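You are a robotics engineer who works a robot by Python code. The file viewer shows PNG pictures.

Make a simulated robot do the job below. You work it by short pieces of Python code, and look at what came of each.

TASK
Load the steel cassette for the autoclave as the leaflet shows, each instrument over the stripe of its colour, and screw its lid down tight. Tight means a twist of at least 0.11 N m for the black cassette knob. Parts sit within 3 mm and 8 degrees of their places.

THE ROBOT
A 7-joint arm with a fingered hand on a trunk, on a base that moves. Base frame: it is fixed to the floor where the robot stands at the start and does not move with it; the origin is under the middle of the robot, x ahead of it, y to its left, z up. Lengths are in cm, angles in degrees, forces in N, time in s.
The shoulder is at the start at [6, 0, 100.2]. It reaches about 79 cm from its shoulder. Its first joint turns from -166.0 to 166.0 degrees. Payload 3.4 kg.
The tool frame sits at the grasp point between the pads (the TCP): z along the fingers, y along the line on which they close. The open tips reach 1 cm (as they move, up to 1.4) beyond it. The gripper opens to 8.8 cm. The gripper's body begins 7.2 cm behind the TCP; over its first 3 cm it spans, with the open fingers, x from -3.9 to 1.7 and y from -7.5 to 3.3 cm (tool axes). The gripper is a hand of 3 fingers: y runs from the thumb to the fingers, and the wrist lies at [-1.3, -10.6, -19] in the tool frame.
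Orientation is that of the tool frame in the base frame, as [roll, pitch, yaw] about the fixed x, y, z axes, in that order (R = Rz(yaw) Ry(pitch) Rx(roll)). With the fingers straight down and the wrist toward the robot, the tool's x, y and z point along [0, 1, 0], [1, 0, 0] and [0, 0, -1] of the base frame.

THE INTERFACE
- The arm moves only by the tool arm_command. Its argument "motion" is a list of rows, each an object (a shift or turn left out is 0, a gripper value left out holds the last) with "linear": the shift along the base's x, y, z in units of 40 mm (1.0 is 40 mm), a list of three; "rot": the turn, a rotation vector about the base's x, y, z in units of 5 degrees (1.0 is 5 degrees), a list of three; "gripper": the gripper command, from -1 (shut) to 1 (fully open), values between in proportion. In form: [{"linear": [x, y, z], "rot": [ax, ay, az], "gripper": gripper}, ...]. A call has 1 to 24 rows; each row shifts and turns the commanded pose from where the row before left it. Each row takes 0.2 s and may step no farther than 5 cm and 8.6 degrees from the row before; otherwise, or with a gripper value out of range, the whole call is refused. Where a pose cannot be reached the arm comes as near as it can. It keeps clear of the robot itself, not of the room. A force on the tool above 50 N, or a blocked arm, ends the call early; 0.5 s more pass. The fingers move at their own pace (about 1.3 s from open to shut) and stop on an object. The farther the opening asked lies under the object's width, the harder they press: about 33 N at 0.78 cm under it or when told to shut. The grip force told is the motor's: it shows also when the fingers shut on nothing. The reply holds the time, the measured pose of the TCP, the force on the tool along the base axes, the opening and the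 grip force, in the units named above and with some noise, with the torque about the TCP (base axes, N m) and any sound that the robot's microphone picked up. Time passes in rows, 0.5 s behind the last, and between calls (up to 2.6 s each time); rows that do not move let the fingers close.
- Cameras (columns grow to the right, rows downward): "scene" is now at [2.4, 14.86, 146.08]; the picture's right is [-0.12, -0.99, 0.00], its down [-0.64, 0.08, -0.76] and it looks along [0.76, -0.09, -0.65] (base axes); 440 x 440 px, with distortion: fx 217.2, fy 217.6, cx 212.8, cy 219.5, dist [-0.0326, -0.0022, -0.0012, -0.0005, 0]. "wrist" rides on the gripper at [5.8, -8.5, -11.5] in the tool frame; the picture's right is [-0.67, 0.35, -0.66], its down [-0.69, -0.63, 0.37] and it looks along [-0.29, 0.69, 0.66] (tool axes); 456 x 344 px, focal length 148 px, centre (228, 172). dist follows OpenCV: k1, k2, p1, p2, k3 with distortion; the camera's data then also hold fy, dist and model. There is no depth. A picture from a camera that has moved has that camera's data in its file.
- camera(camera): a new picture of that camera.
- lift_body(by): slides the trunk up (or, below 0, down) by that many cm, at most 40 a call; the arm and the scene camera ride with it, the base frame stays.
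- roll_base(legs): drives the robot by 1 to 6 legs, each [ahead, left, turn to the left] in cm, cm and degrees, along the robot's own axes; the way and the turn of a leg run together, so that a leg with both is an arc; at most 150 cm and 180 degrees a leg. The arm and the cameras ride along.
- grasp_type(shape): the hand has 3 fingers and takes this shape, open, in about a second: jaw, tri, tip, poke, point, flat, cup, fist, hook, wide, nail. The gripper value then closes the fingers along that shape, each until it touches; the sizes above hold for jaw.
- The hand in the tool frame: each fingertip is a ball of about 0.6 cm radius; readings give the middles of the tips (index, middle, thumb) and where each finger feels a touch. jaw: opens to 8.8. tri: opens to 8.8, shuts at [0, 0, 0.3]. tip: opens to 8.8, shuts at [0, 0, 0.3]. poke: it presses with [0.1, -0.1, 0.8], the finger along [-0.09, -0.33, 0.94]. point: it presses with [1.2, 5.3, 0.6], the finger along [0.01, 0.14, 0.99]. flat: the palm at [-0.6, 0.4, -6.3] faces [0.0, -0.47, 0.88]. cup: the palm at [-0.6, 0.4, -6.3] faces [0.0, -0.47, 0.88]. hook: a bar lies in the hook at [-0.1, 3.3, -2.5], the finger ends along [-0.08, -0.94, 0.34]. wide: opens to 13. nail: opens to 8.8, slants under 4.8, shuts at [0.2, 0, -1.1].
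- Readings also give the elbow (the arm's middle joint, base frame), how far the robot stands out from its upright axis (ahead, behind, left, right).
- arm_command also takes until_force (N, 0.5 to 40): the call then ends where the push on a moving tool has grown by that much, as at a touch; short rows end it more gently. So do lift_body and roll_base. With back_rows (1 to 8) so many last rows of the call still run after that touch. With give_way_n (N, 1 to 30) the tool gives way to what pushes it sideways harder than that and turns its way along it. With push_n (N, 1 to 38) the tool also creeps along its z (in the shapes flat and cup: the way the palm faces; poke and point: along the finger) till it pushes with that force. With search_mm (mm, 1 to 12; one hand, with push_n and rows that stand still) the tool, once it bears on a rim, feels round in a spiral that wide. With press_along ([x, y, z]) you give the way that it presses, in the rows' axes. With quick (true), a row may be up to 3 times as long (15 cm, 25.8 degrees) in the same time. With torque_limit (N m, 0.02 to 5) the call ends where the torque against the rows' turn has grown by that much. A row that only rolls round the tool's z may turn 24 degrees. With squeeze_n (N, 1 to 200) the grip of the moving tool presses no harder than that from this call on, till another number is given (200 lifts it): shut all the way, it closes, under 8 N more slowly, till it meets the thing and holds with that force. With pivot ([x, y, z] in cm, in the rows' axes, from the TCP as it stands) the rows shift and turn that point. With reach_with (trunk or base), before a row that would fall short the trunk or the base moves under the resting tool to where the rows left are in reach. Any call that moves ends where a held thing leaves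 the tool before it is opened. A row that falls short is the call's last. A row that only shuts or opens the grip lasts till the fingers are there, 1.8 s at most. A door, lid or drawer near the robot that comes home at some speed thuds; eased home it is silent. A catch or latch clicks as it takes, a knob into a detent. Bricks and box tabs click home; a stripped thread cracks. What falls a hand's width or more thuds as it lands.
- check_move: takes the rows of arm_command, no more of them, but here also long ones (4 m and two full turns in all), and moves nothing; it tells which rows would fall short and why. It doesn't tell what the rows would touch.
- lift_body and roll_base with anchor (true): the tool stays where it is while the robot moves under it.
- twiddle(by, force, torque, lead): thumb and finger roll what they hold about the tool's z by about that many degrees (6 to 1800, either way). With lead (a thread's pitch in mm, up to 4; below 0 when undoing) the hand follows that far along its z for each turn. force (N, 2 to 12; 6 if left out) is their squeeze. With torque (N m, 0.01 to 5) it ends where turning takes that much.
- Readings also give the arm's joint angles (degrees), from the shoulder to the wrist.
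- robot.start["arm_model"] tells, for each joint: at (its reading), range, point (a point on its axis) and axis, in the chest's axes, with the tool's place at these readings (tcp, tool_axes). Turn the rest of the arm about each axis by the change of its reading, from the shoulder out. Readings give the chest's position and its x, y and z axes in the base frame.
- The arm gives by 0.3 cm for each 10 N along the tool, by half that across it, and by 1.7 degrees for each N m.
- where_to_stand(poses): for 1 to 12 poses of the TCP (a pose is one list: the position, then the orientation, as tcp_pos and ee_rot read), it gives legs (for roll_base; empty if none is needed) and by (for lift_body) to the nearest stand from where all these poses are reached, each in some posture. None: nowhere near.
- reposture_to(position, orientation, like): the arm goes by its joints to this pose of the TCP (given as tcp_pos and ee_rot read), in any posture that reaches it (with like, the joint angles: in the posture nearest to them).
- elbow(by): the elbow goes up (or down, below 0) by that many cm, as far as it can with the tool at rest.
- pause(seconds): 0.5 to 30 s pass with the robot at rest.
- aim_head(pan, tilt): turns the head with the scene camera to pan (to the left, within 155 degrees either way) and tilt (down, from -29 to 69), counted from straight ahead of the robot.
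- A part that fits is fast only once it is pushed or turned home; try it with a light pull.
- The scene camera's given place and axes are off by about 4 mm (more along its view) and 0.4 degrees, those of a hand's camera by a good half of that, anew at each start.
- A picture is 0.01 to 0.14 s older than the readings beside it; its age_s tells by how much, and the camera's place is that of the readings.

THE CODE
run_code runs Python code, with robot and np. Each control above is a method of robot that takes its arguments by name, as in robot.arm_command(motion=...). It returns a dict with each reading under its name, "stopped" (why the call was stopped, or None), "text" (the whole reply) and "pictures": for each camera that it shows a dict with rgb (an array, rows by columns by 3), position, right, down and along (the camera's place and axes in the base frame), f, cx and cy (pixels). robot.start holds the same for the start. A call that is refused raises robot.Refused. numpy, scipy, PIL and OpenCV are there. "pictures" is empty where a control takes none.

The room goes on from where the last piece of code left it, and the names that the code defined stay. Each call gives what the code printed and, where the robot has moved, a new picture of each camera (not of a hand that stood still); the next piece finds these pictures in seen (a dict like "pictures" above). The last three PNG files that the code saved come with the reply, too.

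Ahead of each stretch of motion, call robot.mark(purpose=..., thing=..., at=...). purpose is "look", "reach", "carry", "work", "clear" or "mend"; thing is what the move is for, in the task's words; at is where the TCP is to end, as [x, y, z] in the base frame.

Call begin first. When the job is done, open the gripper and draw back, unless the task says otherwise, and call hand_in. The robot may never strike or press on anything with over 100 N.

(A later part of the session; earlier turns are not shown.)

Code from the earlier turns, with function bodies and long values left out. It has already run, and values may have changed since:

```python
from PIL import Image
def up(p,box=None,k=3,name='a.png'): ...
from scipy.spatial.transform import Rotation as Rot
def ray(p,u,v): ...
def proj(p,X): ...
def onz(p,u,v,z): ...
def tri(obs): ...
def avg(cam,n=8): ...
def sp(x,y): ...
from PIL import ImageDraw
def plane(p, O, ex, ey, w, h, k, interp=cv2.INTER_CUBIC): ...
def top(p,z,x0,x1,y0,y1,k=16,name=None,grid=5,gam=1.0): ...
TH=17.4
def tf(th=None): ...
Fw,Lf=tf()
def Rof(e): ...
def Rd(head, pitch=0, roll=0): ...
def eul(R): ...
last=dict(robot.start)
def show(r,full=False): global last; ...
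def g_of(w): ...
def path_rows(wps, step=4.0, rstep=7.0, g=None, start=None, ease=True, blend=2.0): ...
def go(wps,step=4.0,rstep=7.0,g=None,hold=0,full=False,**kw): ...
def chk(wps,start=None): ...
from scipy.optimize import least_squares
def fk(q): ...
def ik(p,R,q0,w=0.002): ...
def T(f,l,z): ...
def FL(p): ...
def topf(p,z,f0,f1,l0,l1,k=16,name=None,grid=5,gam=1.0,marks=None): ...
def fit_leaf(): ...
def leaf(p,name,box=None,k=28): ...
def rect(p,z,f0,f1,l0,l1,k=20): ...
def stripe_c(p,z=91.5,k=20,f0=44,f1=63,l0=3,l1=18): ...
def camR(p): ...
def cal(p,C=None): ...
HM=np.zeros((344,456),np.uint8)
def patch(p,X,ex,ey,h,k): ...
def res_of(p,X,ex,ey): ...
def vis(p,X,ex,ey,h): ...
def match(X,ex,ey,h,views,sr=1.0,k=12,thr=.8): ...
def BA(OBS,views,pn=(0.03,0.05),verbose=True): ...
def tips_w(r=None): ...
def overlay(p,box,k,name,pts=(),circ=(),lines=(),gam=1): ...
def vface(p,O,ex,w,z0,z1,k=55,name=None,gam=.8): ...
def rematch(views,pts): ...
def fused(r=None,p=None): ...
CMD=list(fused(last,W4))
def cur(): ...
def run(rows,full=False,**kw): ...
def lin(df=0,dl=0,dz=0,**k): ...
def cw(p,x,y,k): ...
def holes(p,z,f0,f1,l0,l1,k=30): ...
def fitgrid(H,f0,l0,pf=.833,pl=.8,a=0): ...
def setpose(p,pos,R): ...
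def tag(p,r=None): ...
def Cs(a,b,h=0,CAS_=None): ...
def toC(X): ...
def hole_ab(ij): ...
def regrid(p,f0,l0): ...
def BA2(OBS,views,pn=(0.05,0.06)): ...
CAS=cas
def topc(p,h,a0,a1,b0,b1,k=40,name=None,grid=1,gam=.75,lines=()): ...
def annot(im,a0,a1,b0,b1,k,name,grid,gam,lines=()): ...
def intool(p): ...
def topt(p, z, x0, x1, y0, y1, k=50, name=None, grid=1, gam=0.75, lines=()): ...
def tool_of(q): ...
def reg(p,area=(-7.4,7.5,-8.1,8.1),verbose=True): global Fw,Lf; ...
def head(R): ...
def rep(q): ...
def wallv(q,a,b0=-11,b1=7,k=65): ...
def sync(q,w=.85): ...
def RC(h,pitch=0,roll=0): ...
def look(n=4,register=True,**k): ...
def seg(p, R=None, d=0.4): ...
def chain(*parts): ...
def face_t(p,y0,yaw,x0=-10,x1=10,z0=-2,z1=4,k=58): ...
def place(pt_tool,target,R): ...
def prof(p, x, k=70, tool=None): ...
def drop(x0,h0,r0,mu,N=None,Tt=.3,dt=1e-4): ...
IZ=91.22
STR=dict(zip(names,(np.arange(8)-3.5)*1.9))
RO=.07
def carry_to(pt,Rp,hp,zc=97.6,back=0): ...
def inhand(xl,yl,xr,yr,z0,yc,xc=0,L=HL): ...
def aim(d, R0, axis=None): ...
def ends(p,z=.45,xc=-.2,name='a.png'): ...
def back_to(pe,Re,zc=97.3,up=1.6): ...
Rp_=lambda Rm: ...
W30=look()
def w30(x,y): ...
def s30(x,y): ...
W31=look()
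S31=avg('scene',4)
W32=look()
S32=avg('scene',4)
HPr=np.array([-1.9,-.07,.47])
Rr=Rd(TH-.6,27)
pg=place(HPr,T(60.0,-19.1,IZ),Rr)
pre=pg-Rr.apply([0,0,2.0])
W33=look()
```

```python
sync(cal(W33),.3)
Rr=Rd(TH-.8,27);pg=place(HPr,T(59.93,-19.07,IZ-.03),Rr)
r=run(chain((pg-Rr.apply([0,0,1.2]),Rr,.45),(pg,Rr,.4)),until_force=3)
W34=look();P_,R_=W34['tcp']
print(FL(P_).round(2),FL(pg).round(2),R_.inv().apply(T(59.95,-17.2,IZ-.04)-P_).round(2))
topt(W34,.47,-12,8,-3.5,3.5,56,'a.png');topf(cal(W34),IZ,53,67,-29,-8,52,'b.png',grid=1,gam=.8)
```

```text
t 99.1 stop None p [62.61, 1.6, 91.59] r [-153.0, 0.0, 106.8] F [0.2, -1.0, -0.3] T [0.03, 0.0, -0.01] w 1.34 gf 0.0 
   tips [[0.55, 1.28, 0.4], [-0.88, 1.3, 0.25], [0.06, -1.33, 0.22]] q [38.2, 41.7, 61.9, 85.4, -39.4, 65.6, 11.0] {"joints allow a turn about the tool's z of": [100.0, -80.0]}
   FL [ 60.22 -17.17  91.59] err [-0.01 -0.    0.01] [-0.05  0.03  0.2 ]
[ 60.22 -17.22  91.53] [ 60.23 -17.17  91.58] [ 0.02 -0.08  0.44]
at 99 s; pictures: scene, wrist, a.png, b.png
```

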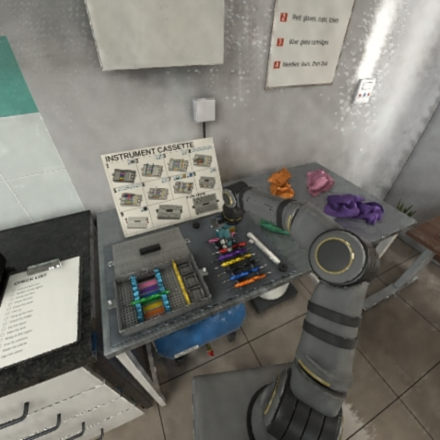

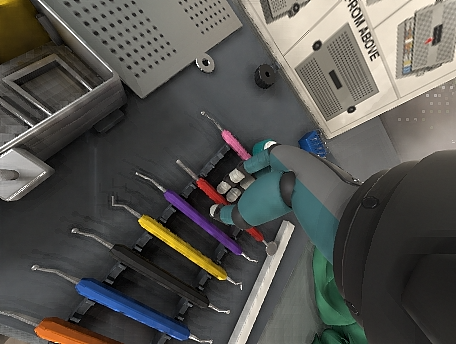

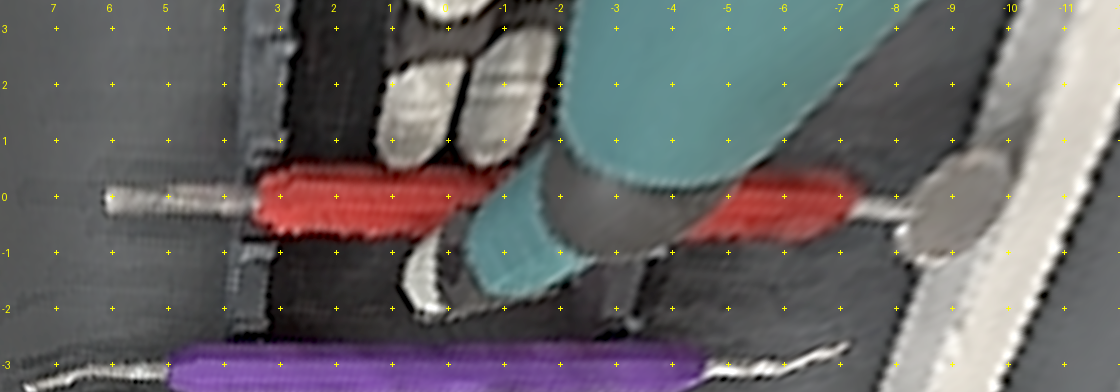

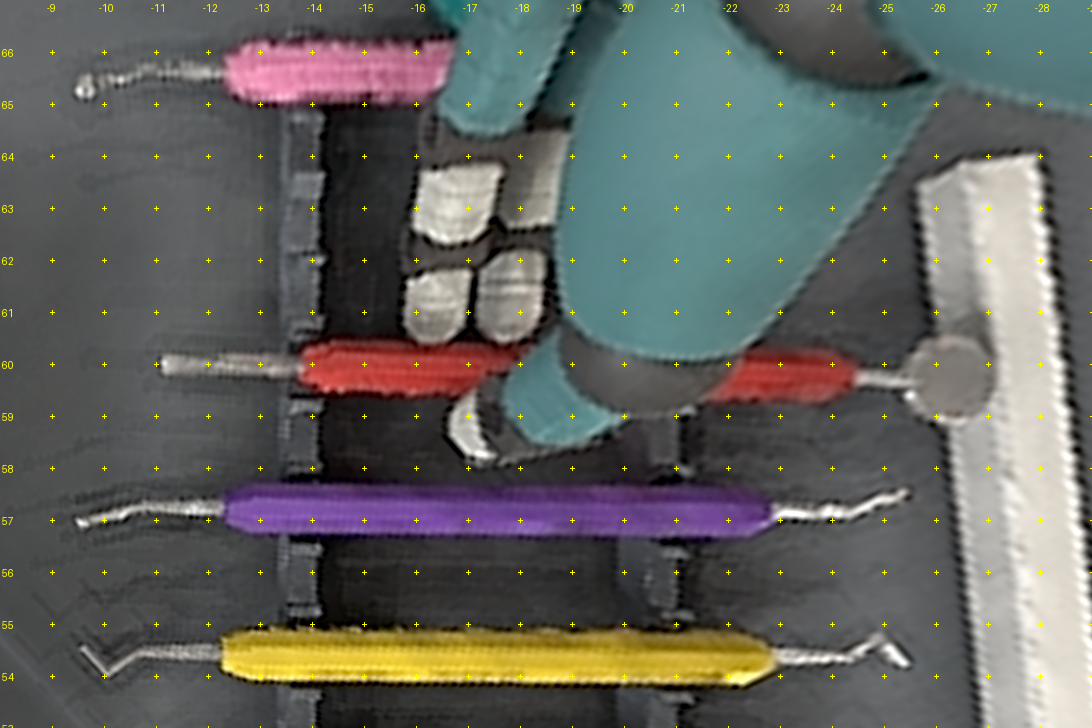

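```python
r=run([dict(gripper=-1)],squeeze_n=8)
W35=look();Image.fromarray(np.vstack([ends(W34,.45,-1.9),ends(W35,.45,-1.9)])).save('a.png')
```

```text
t 100.2 stop None p [62.62, 1.62, 91.59] r [-153.0, 0.0, 106.8] F [-0.5, -0.3, -0.9] T [-0.03, -0.02, -0.01] w 0.45 gf 7.9 
   tips [[0.52, 0.76, 0.39], [-1.02, 0.74, 0.31], [0.04, -1.03, 0.35]] q [38.2, 41.7, 61.8, 85.4, -39.4, 65.6, 11.0] {'mean force': [0.12, -0.21, -0.02], 'touch': [[0.46, 0.43, 0.3], [-0.97, 0.41, 0.31], [0.08, -0.55, 0.3]], "joints allow a turn about the tool's z of": [100.0, -80.0]}
   FL [ 60.21 -17.2   91.57] err [-0.02 -0.03 -0.01] [-0.07  0.06  0.16]
at 100 s; pictures: scene, wrist, a.png
```

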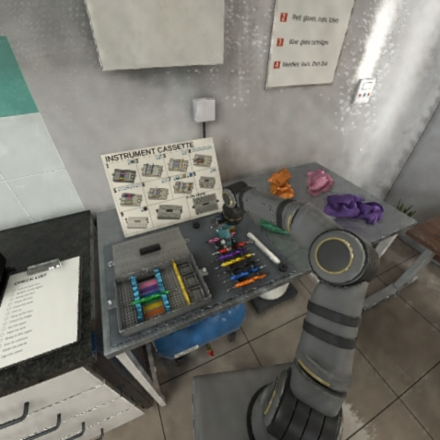

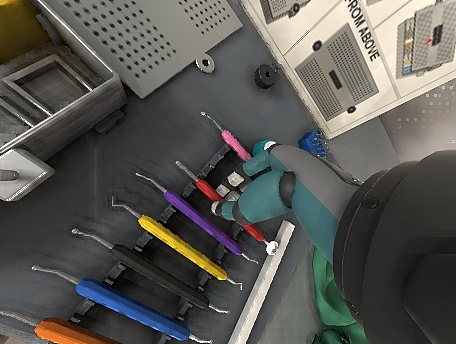

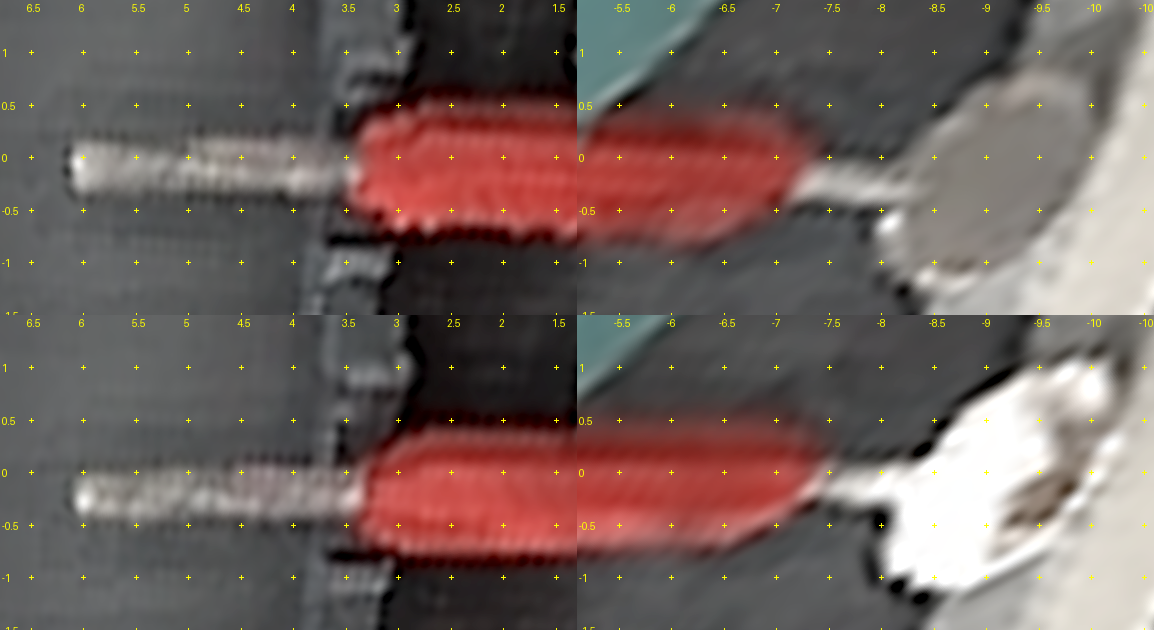

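```python
hc=np.array([-1.95,-.1,.4]);Rp=RC(0,27)
robot.mark(purpose='carry',thing='red instrument',at=list(place(hc,Cs(STR['red']+RO,0,1.5),Rp).round(1)))
r=run([lin(dz=.6),lin(dz=.9)])
W36=look();Image.fromarray(np.vstack([ends(W35,.45,-1.9),ends(W36,.45,-1.9)])).save('a.png')
```

```text
t 101.1 stop None p [62.63, 1.64, 93.06] r [-153.1, 0.0, 106.8] F [-0.1, 0.4, -0.6] T [0.01, 0.01, 0.01] w 0.52 gf 8.2 
   tips [[0.51, 0.68, 0.27], [-0.89, 0.77, 0.36], [0.02, -1.06, 0.25]] q [38.3, 40.6, 62.6, 83.9, -38.1, 67.7, 10.2] {'touch': [[0.46, 0.4, 0.31], [-0.89, 0.4, 0.14], [0.02, -0.59, 0.28]], "joints allow a turn about the tool's z of": [100.0, -80.0]}
   FL [ 60.21 -17.14  93.09] err [-0.01  0.05  0.01] [-0.    0.01  0.18]
at 101 s; pictures: scene, wrist, a.png
```

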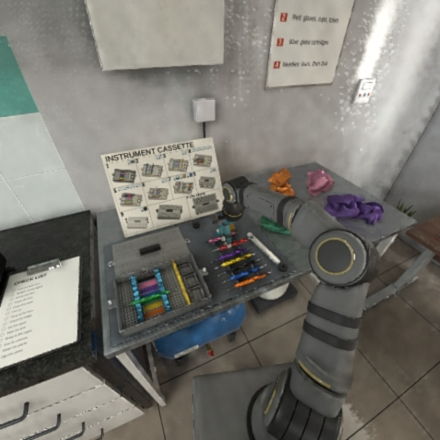

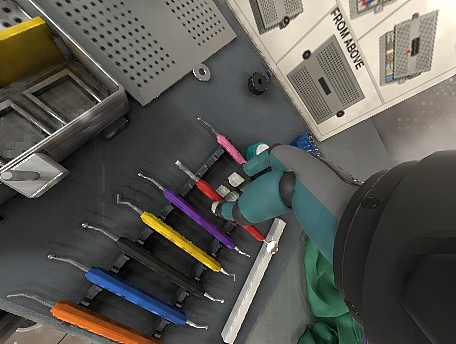

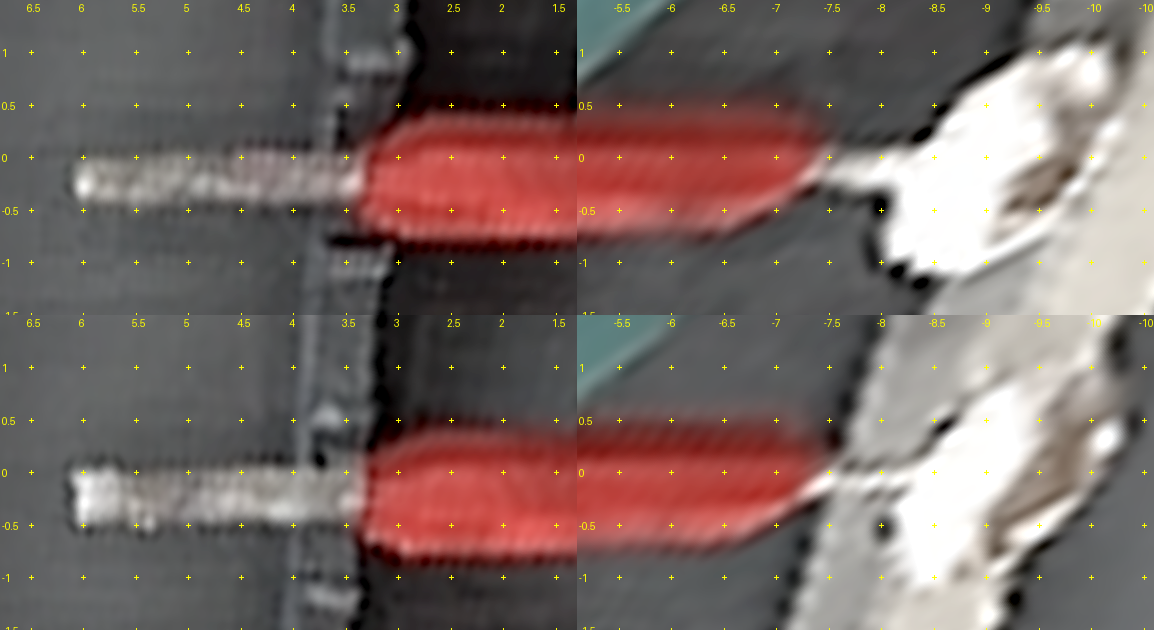

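```python
Rp=RC(-1,34)
rows=carry_to(Cs(STR['red']+RO+.6,0,4.3),Rp,hc,zc=97.3)
p0,R0=cur();f,l,z=FL(p0);pe=place(hc,Cs(STR['red']+RO+.6,0,4.3),Rp);f2,l2,z2=FL(pe)
rows=path_rows([(T(f-1,l+1.5,96.4),None),(T(f-3.5,l+7,97.6),Rd(TH-1,29)),(T(f2+2.5,l2-6,97.6),Rp),(T(f2+.4,l2-1,96.3),Rp),(pe,Rp)],step=3)
print(robot.check_move(motion=rows)['text'],len(rows))
r=run(rows);print(last['elbow'])
W37=look();Q37=reg(W37);rep(Q37)
Image.fromarray(np.vstack([ends(W36,.35,-1.9),ends(W37,.35,-1.9)])).save('a.png');topc(Q37,1.5,-10,3,-10,10,56,'b.png');topc(Q37,4.3,-9,-3,-10,10,56,'c.png')
```

```text
every row is in reach
fingertips at the last pose, as now bent (base frame): [[41.9, 27.1, 93.9], [42.4, 25.8, 93.9], [40.8, 26.2, 95.0]] 13
t 104.3 stop None p [41.73, 26.61, 94.67] r [-146.2, 0.0, 106.0] F [0.7, 0.2, -0.8] T [0.0, -0.02, 0.0] w 0.36 gf 8.2 
   tips [[0.59, 0.73, 0.39], [-0.96, 0.91, 0.32], [0.09, -1.06, 0.29]] q [9.2, 26.3, 69.7, 100.0, -28.5, 70.0, 51.8] {'touch': [[0.65, 0.24, 0.31], [-1.0, 0.52, 0.32], [-0.03, -0.48, 0.25]], "joints allow a turn about the tool's z of": [70.0, -150.0]}
   FL [47.78 12.83 94.66] err [0.04 0.08 0.02] [ 0.04 -0.22  0.  ]
[30.24, -1.8, 122.76]
reg n 2 shift C [0.16 0.26 0.  ] rot [ 0.03 -0.    0.01] res 0.03
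tool in C [-5.47  2.28  4.51] head -0.97 tilt [-31.82   0.65] | cmd [-5.63  1.96  4.58] -1.0
at 104 s; pictures: scene, wrist, a.png, b.png, c.png
```

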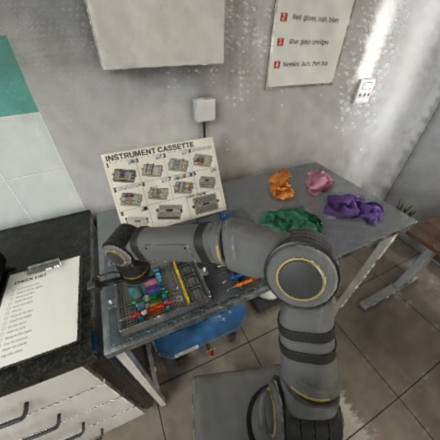

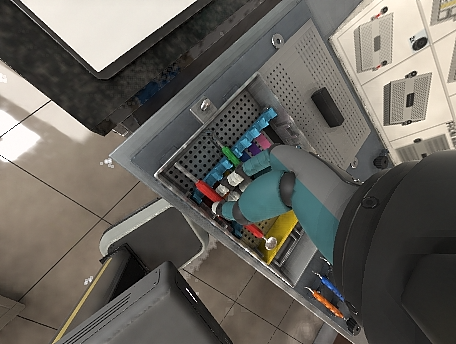

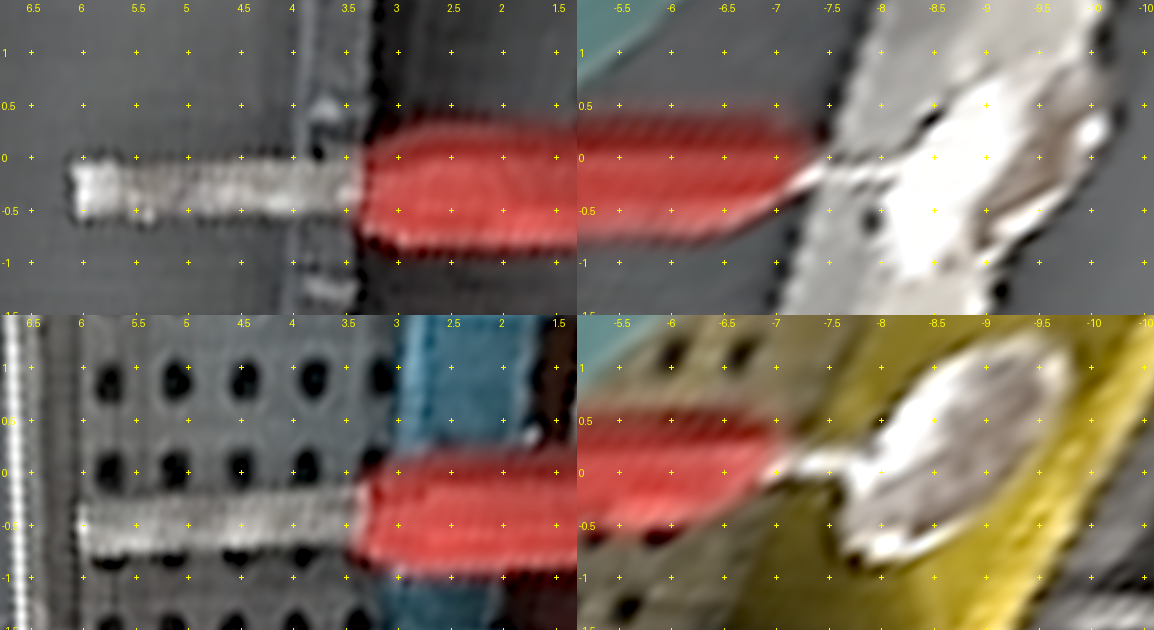

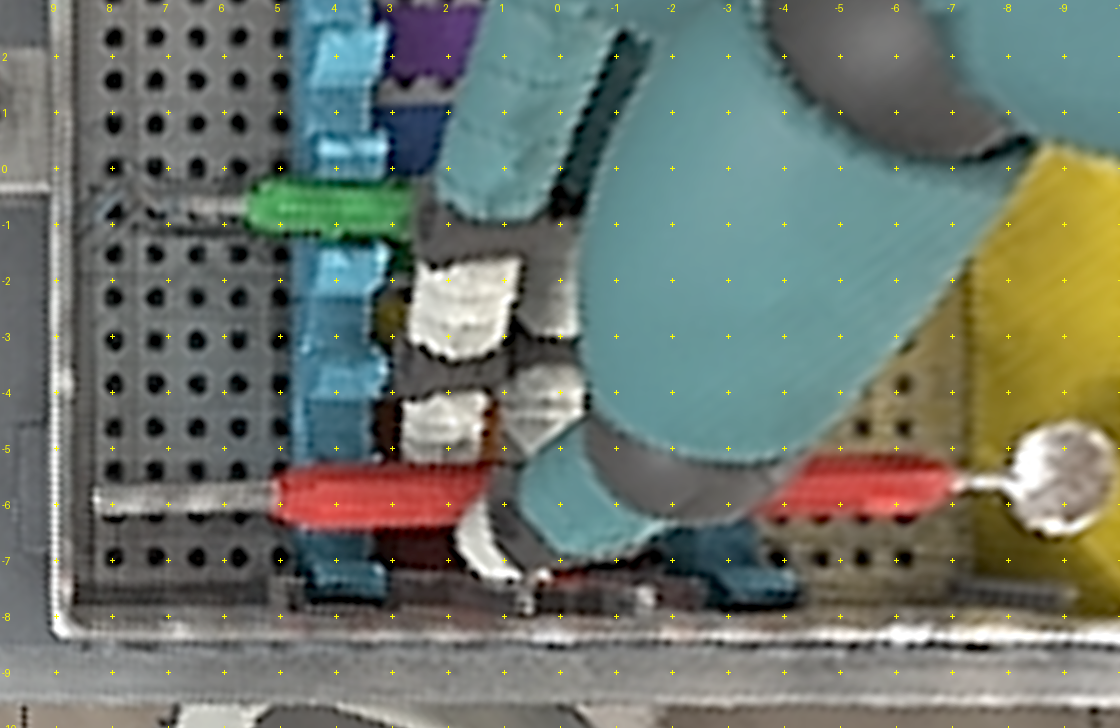

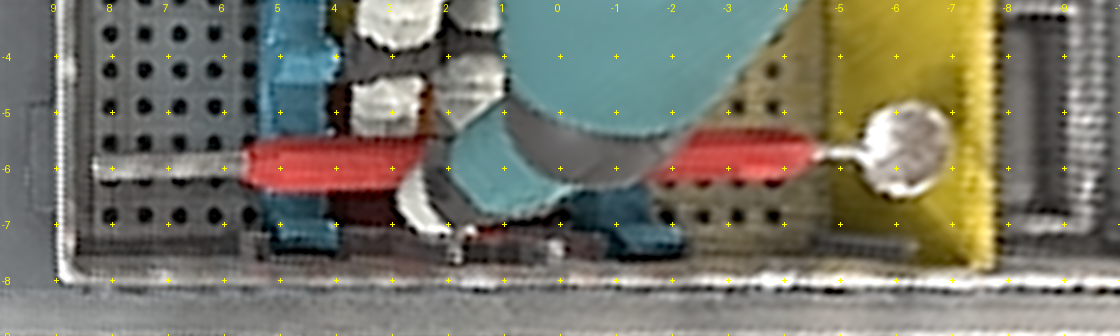

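```python
def reg(p,area=(-7.4,7.5,-8.1,8.1),verbose=True):
    global Fw,Lf
    q=cal(p);q0=q;F,L=tf(CAS[3]);a0,a1,b0,b1=area
    for it in range(2):
        sv=(Fw,Lf);Fw,Lf=F,L
        try:
            o=FL(CAS[:3]);H=holes(q,CAS[2],o[0]+a0,o[0]+a1,o[1]+b0,o[1]+b1)-o[:2]
        finally: Fw,Lf=sv
        if len(H):
            uv=proj(q,Cs(H[:,0],H[:,1])).round().astype(int);k=(HM[np.clip(uv[:,1],0,343),np.clip(uv[:,0],0,455)]==0)&(np.abs(np.abs(H[:,1])-3.6)>.9);H=H[k]
        if len(H)<8:print('reg: few holes',len(H));return q0
        ij=np.c_[H[:,0]/.8345+.5,(H[:,1]+3.6)/.8];fr=ij-np.round(ij)
        cnt=(np.abs(fr[:,None]-fr[None]).max(2)<.08).sum(1)-3*np.abs(fr).max(1);c=fr[cnt.argmax()];ok=np.abs(fr-c).max(1)<.11
        if ok.sum()<8:print('reg: few inliers',ok.sum());return q0
        ab=hole_ab(np.round(ij)[ok]);uv=proj(q,Cs(H[ok,0],H[ok,1]));X=Cs(ab[:,0],ab[:,1])
        def f(x):
            e=(proj(cal(q0,{'w':x}),X)-uv).ravel()/.15;return np.concatenate([np.sign(e)*np.sqrt(2*np.log1p(e*e/2)),x[:3]/.08,x[3:]/.08])
        x=least_squares(f,np.zeros(6)).x;q=cal(q0,{'w':x})
    if verbose:print('reg n',ok.sum(),'shift C',(toC(q['position'])-toC(q0['position'])).round(2),'rot',x[3:].round(2),'res',np.median(np.abs(proj(q,X)-uv)).round(2))
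    return q
Q37=reg(W37);P_,R_=rep(Q37)
inhand(3.4,-.18,-7.25,-.25,.45,-.12,L=10.6);inhand(3.35,-.3,-7.25,-.1,.35,-.12,L=10.6)
hc,hd=inhand(3.35,-.43,-6.93,.06,.33,-.1,L=10.6)
print([toC(P_+R_.apply(hc+hd*s)).round(2) for s in(8,3.6,0,-3.6,-8)])
Rn=aim(hd,RC(0,34));print(head(Rn)-CAS[3],Rn.apply([0,0,1])@tf(CAS[3])[0],Rn.apply([0,0,1])@tf(CAS[3])[1])
topc(Q37,1.5,-10,0,-10,10,56,'b.png');topc(Q37,3.0,-9.5,-4.5,-4,6,110,'c.png')
```

```text
reg: few holes 2
tool in C [-5.63  2.01  4.51] head -0.98 tilt [-31.84   0.63] | cmd [-5.63  1.96  4.58] -1.0
centre [-1.93 -0.17  0.51] yaw 1.0 dip of +x end 0.8
centre [-1.99 -0.13  0.45] yaw -0.6 dip of +x end 0.7
centre [-1.97 -0.03  0.54] yaw -3.4 dip of +x end -0.9
[array([-6.17,  8.03,  4.45]), array([-6.07,  3.64,  4.24]), array([-5.99,  0.04,  4.07]), array([-5.91, -3.55,  3.9 ]), array([-5.82, -7.94,  3.69])]
-4.065615221382574 -0.5595133534948039 -0.016095022913023085
at 104 s; pictures: b.png, c.png
```

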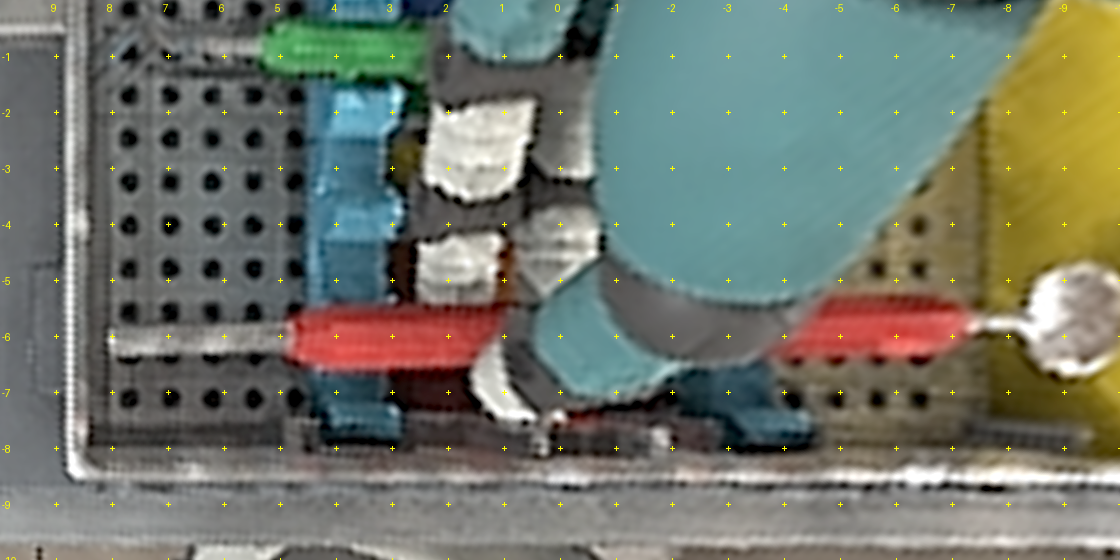

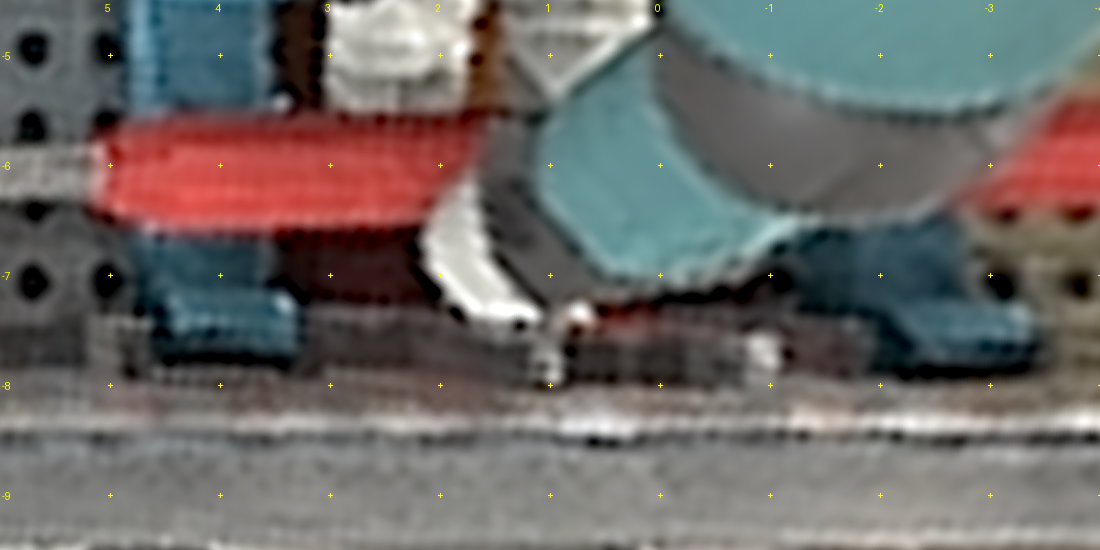

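```python
Rp=aim(hd,RC(0,33));a=STR['red']+RO;hc2=hc+[0,-.03,-.03]
r=run(chain((place(hc2,Cs(a+.25,-.03,3.1),Rp),Rp,.4),(place(hc2,Cs(a+.03,-.03,2.2),Rp),None,.28),(place(hc2,Cs(a,-.03,1.15),Rp),None,.18)),until_force=4)
W38=look();Q38=reg(W38);P_,R_=rep(Q38);print([toC(P_+R_.apply(hc+hd*s)).round(2) for s in(3.6,0,-3.6)])
Image.fromarray(np.vstack([ends(W37,.35,-1.9),ends(W38,.35,-1.9)])).save('a.png');topc(Q38,1.45,-10,2,-10,10,56,'b.png');up(W38,(150,130,300,280),7,'c.png')
```

```text
t 107.3 stop stopped in row 12: the force on the tool changed by as much as was asked; the commanded pose now lies on the row's line, as far along as the tool got p [41.09, 26.22, 92.26] r [-147.2, 2.6, 104.5] F [0.2, -1.3, 1.4] T [0.05, -0.01, -0.06] w 0.36 gf 7.8 
   tips [[0.58, 0.63, 0.28], [-0.97, 0.78, 0.32], [0.09, -1.06, 0.29]] q [6.0, 25.9, 66.8, 103.4, -31.0, 67.6, 56.3] {'touch': [[0.63, 0.44, 0.36], [-1.04, 0.39, 0.26], [-0.03, -0.57, 0.31]], "joints allow a turn about the tool's z of": [80.0, -150.0], 'stopped in row 12': "the force on the tool changed by as much as was asked; the commanded pose now lies on the row's line, as far along as the tool got"}
   FL [47.07 12.7  92.32] err [-0.12 -0.05  0.81] [ 0.03 -0.16 -0.17]
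reg: few inliers 3
tool in C [-6.26  1.86  2.24] head -4.12 tilt [-31.06  -0.79] | cmd [-6.3   1.89  2.26] -4.02
[array([-6.65,  3.49,  1.9 ]), array([-6.66, -0.11,  1.89]), array([-6.67, -3.71,  1.89])]
at 107 s; pictures: scene, wrist, a.png, b.png, c.png
```

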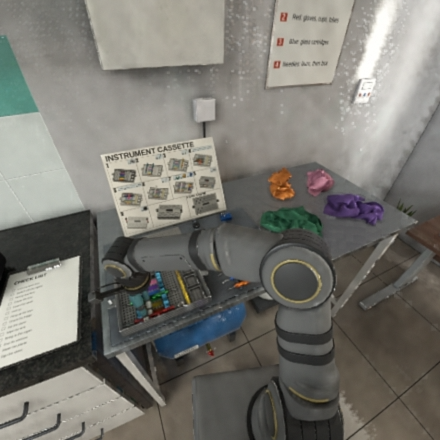

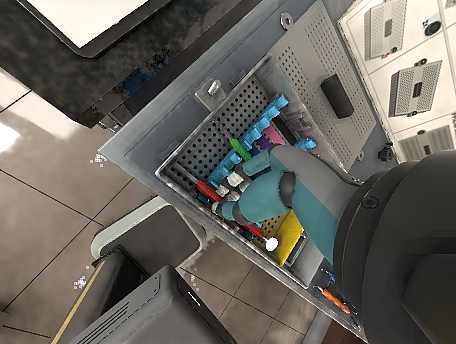

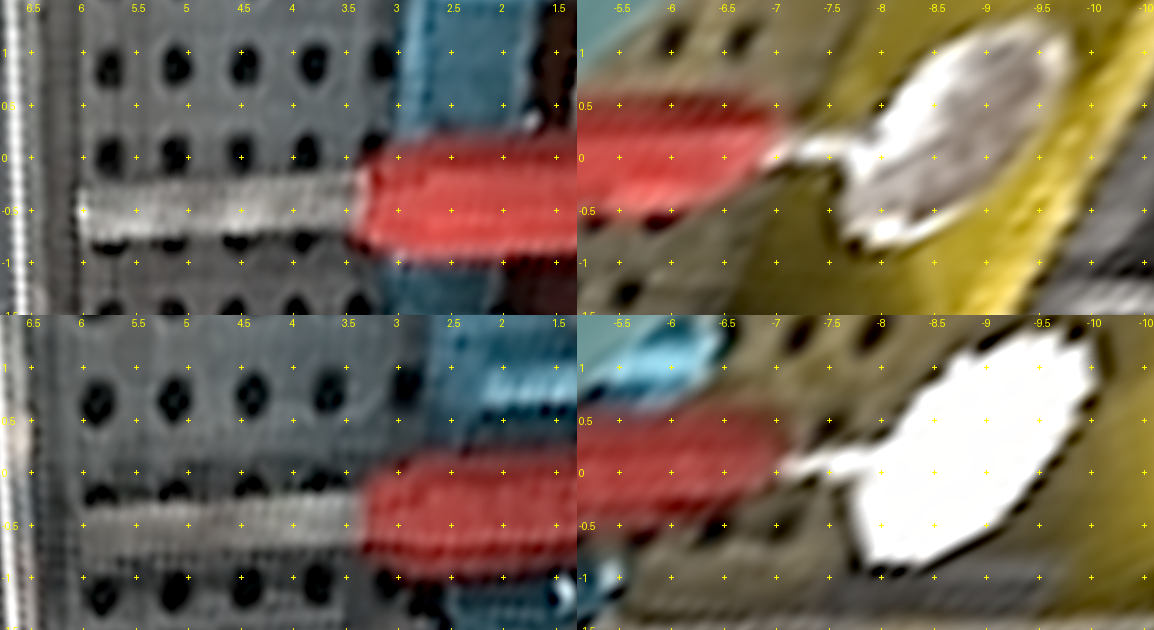

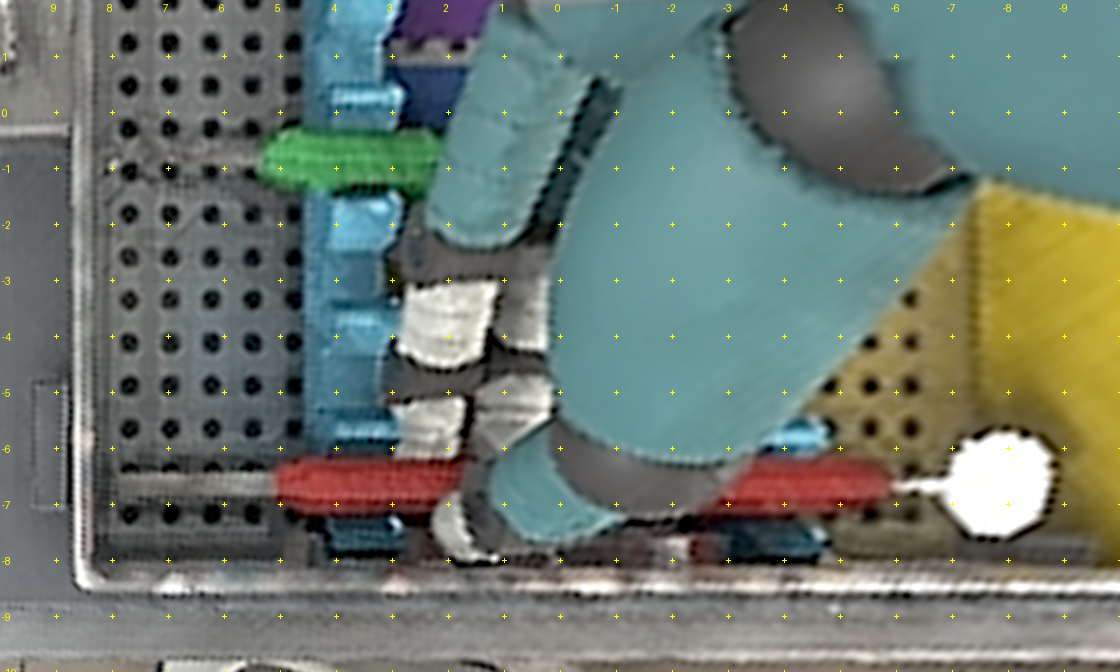

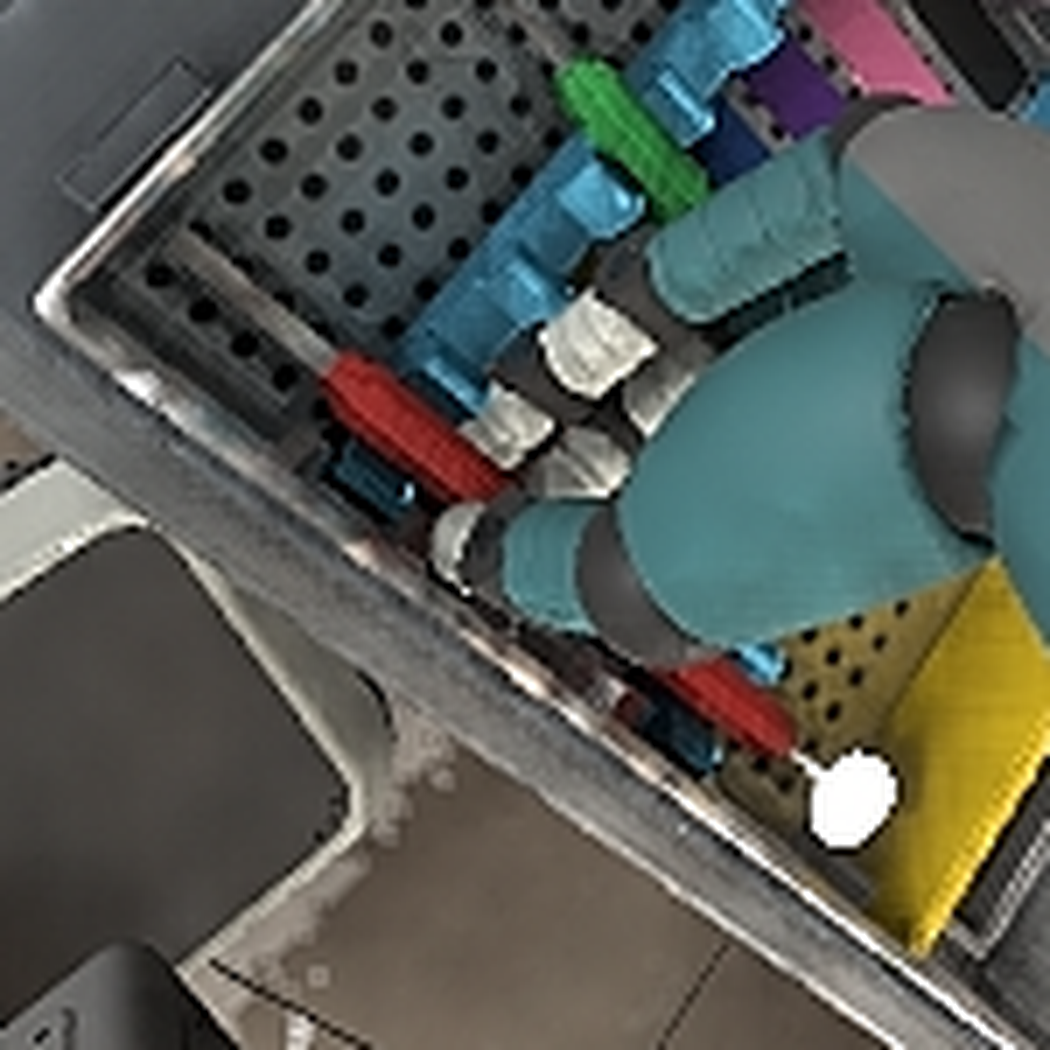

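```python
def mirror_fit(q,c0,name=None):
    # outline by radial gradient on the horizontal plane through c0
    F,L=tf(CAS[3]);k=60;im=plane(q,c0+1.6*F+1.6*L,-L,-F,3.2,3.2,k)
    return im
def draw_disc(q,c0,roll,r=.86,pitch=0):
    F,L=tf(CAS[3]);t=np.linspace(0,2*np.pi,50);R=Rot.from_rotvec(-L*np.radians(roll))*Rot.from_rotvec(-F*np.radians(pitch))
    return c0+r*R.apply(np.outer(np.cos(t),F)+np.outer(np.sin(t),L))
def disc_img(q,c0,rolls,k=110):
    F,L=tf(CAS[3]);im=Image.fromarray(plane(q,c0+1.5*F+1.5*L,-L,-F,3,3,k));d=ImageDraw.Draw(im)
    for ro,col in zip(rolls,[(255,0,0),(0,255,0),(0,128,255)]):
        X=draw_disc(q,c0,ro);o=q['position'];Y=o+(X-o)*((c0[2]-o[2])/(X[:,2]-o[2]))[:,None]-c0
        d.line([((1.5-y@L)*k,(1.5-y@F)*k) for y in Y],fill=col)
    return np.array(im)
P7,R7=tool_of(Q37);P8,R8=tool_of(Q38)
c33=T(59.8,-26.22,91.28);c37=P7+R7.apply(hc-hd*7.15);c38=P8+R8.apply(hc-hd*7.15)
c37=onz(Q37,*proj(Q37,Cs(-5.7,-9.22,1.5))[0],c37[2]+.05);c38=onz(Q38,*proj(Q38,Cs(-6.65,-7.9,1.45))[0],c38[2]+.1)
Image.fromarray(np.vstack([np.hstack([disc_img(cal(W33),c33,rs),disc_img(Q37,c37,rs),disc_img(Q38,c38,rs)]) for rs in([],[0,15,30])])).save('a.png')
```

```text
at 107 s; pictures: a.png
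```

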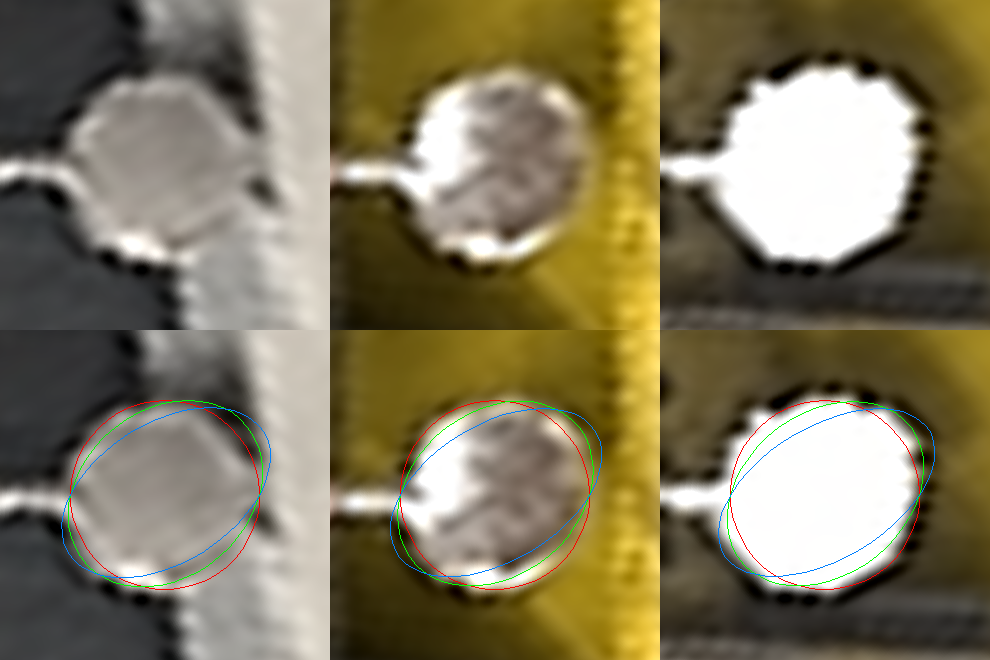

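```python
Fs=[];Ts=[]
for i in range(4):
    r=robot.pause(seconds=.5);Fs.append(r.get('mean force',r['wrist_force']));Ts.append(r['torque']);print(r['wrist_force'],r.get('mean force'),r['torque'],r.get('touch'))
print(FL(np.mean(Fs,0)).round(2),FL(np.mean(Ts,0)).round(3))
```

```text
[-0.9, -1.0, 1.4] [0.17, -1.54, 1.06] [0.03, -0.01, 0.01] [[0.49, 0.31, 0.23], [-0.88, 0.36, 0.27], [0.05, -0.63, 0.22]]
[-0.7, -0.8, 0.5] [-0.52, -1.65, 1.47] [0.03, -0.04, -0.02] [[0.62, 0.22, 0.22], [-0.93, 0.39, 0.34], [-0.01, -0.6, 0.34]]
[-0.1, -1.8, 1.2] [-0.91, -0.66, 1.01] [0.01, -0.03, -0.01] [[0.58, 0.38, 0.28], [-0.88, 0.49, 0.19], [-0.01, -0.64, 0.26]]
[-0.8, -1.4, 0.8] [-0.47, -0.71, 0.63] [0.0, 0.0, -0.02] [[0.56, 0.4, 0.23], [-0.94, 0.35, 0.2], [-0.03, -0.6, 0.31]]
[-0.75 -0.96  1.04] [ 0.011 -0.024 -0.01 ]
at 109 s; pictures: scene, wrist
```

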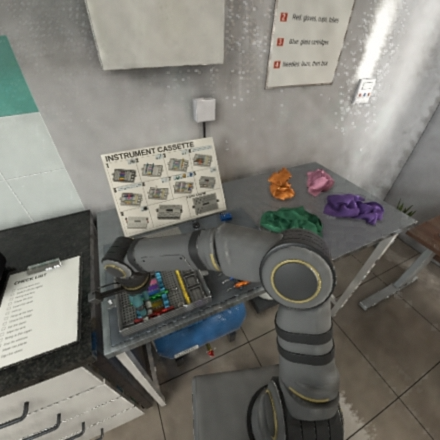

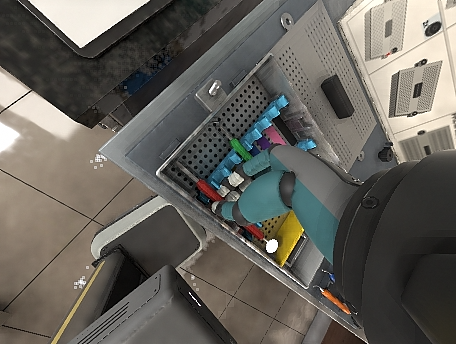

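```python
p0,R0=cur();gp=np.array([0,-.1,.35]);g0=p0+R0.apply(gp)
R1=Rot.from_rotvec([0,0,np.radians(-2.5)])*R0*Rot.from_euler('y',1.5,degrees=True)
dC=lambda a,b,h:Cs(a,b,h)-Cs(0,0,0)
r=run(chain((place(gp,g0+dC(.03,-.07,-.05),R1),R1,.05),(place(gp,g0+dC(.04,-.07,-.8),R1),None,.13)),until_force=5)
W39=look();Q39=cal(W39);P_,R_=rep(Q39);print(toC(P_+R_.apply(gp)).round(2))
Image.fromarray(np.vstack([ends(W38,.35,-1.9),ends(W39,.35,-1.9)])).save('a.png');topc(Q39,1.45,-10,2,-10,10,56,'b.png')
```

```text
t 111.8 stop stopped in row 9: the force on the tool changed by as much as was asked; the commanded pose now lies on the row's line, as far along as the tool got p [41.22, 26.27, 91.84] r [-147.3, 1.6, 101.4] F [-0.3, -0.4, 2.9] T [-0.01, 0.03, 0.02] w 0.52 gf 8.3 
   tips [[0.5, 0.6, 0.33], [-0.88, 0.84, 0.32], [-0.15, -1.1, 0.23]] q [6.8, 25.3, 66.2, 104.6, -30.0, 65.7, 58.3] {'touch': [[0.54, 0.17, 0.31], [-0.98, 0.33, 0.2], [-0.05, -0.78, 0.35]], "joints allow a turn about the tool's z of": [80.0, -160.0], 'stopped in row 9': "the force on the tool changed by as much as was asked; the commanded pose now lies on the row's line, as far along as the tool got"}
   FL [47.2  12.65 91.88] err [0.09 0.04 0.36] [-0.22 -0.18  0.05]
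tool in C [-6.16  1.79  1.78] head -6.59 tilt [-30.96   1.74] | cmd [-6.17  1.84  1.82] -6.52
[-6.43  1.81  1.54]
at 112 s; pictures: scene, wrist, a.png, b.png
```

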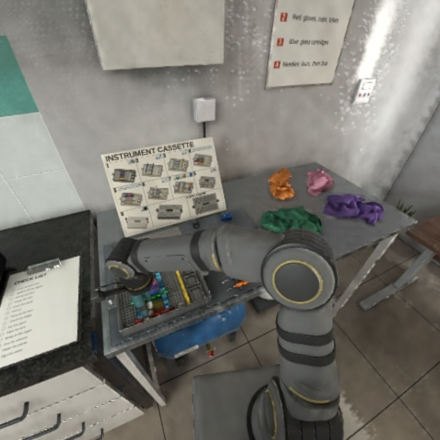

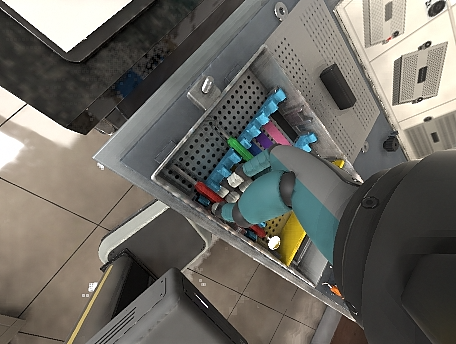

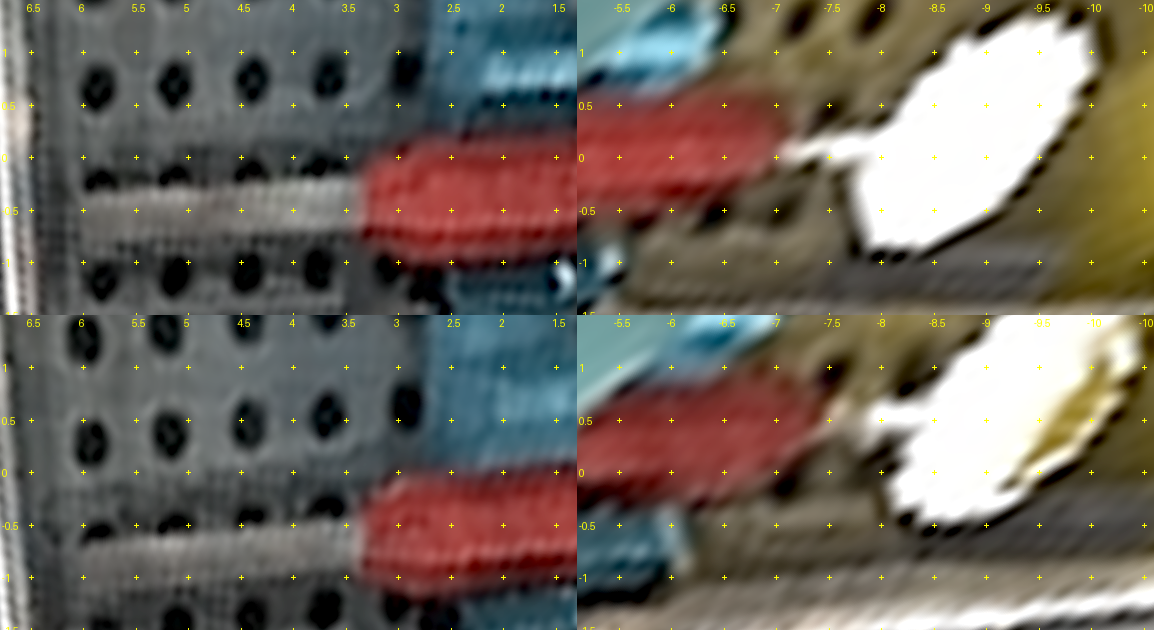

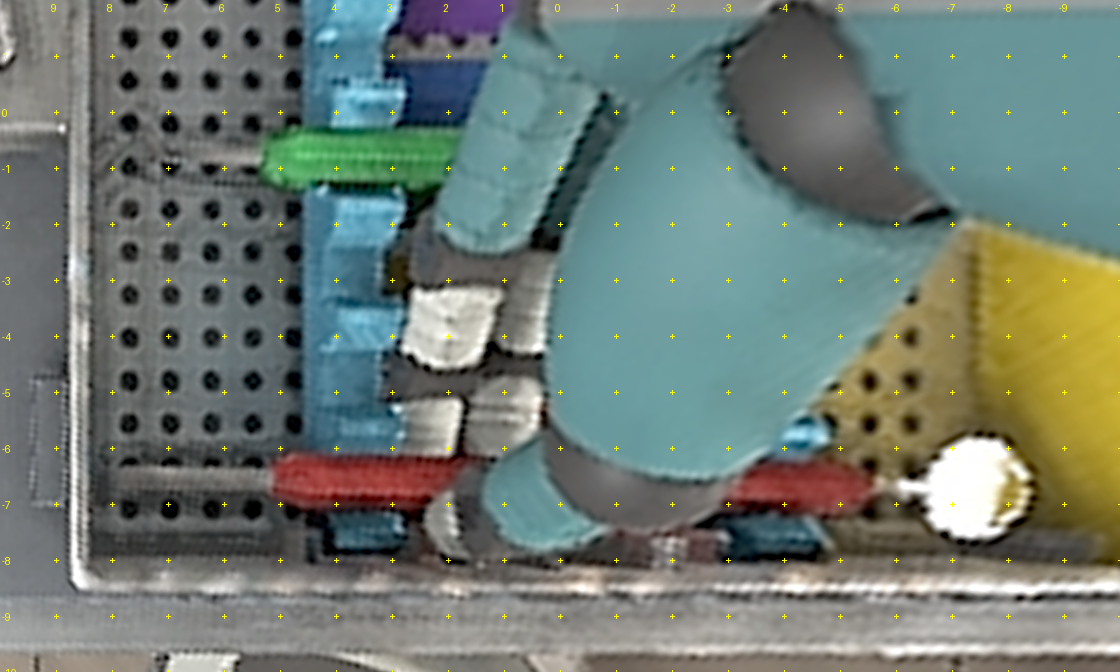

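```python
robot.mark(purpose='clear',thing='red instrument',at=list((CMD[0]+dC(1.3,0,2.6)).round(1)))
p0,R0=cur();z=R0.apply([0,0,1])
def L3(v,**k):return dict(linear=[float(x) for x in np.array(v)/4],**k)
r=run([L3(dC(.08,0,.03),gripper=g_of(1.25)),L3(dC(.05,0,0)),L3(-z*.35),L3(-z*.6),L3(-z*.8),L3(dC(.1,0,1.1))])
W40=look();Q40=cal(W40);rep(Q40);topc(Q40,1.45,-10,2,-10,10,56,'b.png')
Image.fromarray(np.hstack([disc_img(Q40,Cs(-6.62,-7.3,1.55),rs) for rs in([],[0,15,30])])).save('a.png')
HPg=np.array([-.15,-.05,.45]);Rg=Rd(TH,-8);pg=place(HPg,T(46.1,-17.55,IZ),Rg)
rows=back_to(pg+[0,0,1.7],Rg,up=.5)+[lin(dz=-1.7)];print(robot.check_move(motion=rows)['text'],len(rows))
```

```text
t 114.2 stop None p [42.48, 26.5, 94.29] r [-147.3, 1.6, 101.3] F [0.0, -0.1, -0.3] T [-0.02, 0.0, 0.02] w 1.4 gf 0.1 
   tips [[0.56, 1.16, 0.35], [-0.89, 1.31, 0.26], [-0.04, -1.3, 0.22]] q [6.5, 25.2, 66.3, 99.4, -28.9, 70.3, 55.9] {"joints allow a turn about the tool's z of": [70.0, -150.0]}
   FL [48.42 12.54 94.38] err [ 0.04 -0.04 -0.1 ] [-0.22 -0.19  0.  ]
tool in C [-4.9   1.76  4.33] head -6.59 tilt [-30.93   1.71] | cmd [-4.98  1.77  4.4 ] -6.52
would fall short: row 12, 13 (row 12: joint 4 at its end (1 is at the shoulder); short by 1.5 cm and 0.0 degrees; the last pose is in reach with the trunk moved by -5.0 cm; with reach_with the robot looks for a place from which the rows are in reach)
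fingertips at the last pose, as now bent (base frame): [[50.2, -2.0, 91.5], [50.7, -3.3, 91.5], [48.0, -3.2, 91.2]] 13
at 114 s; pictures: scene, wrist, b.png, a.png
```

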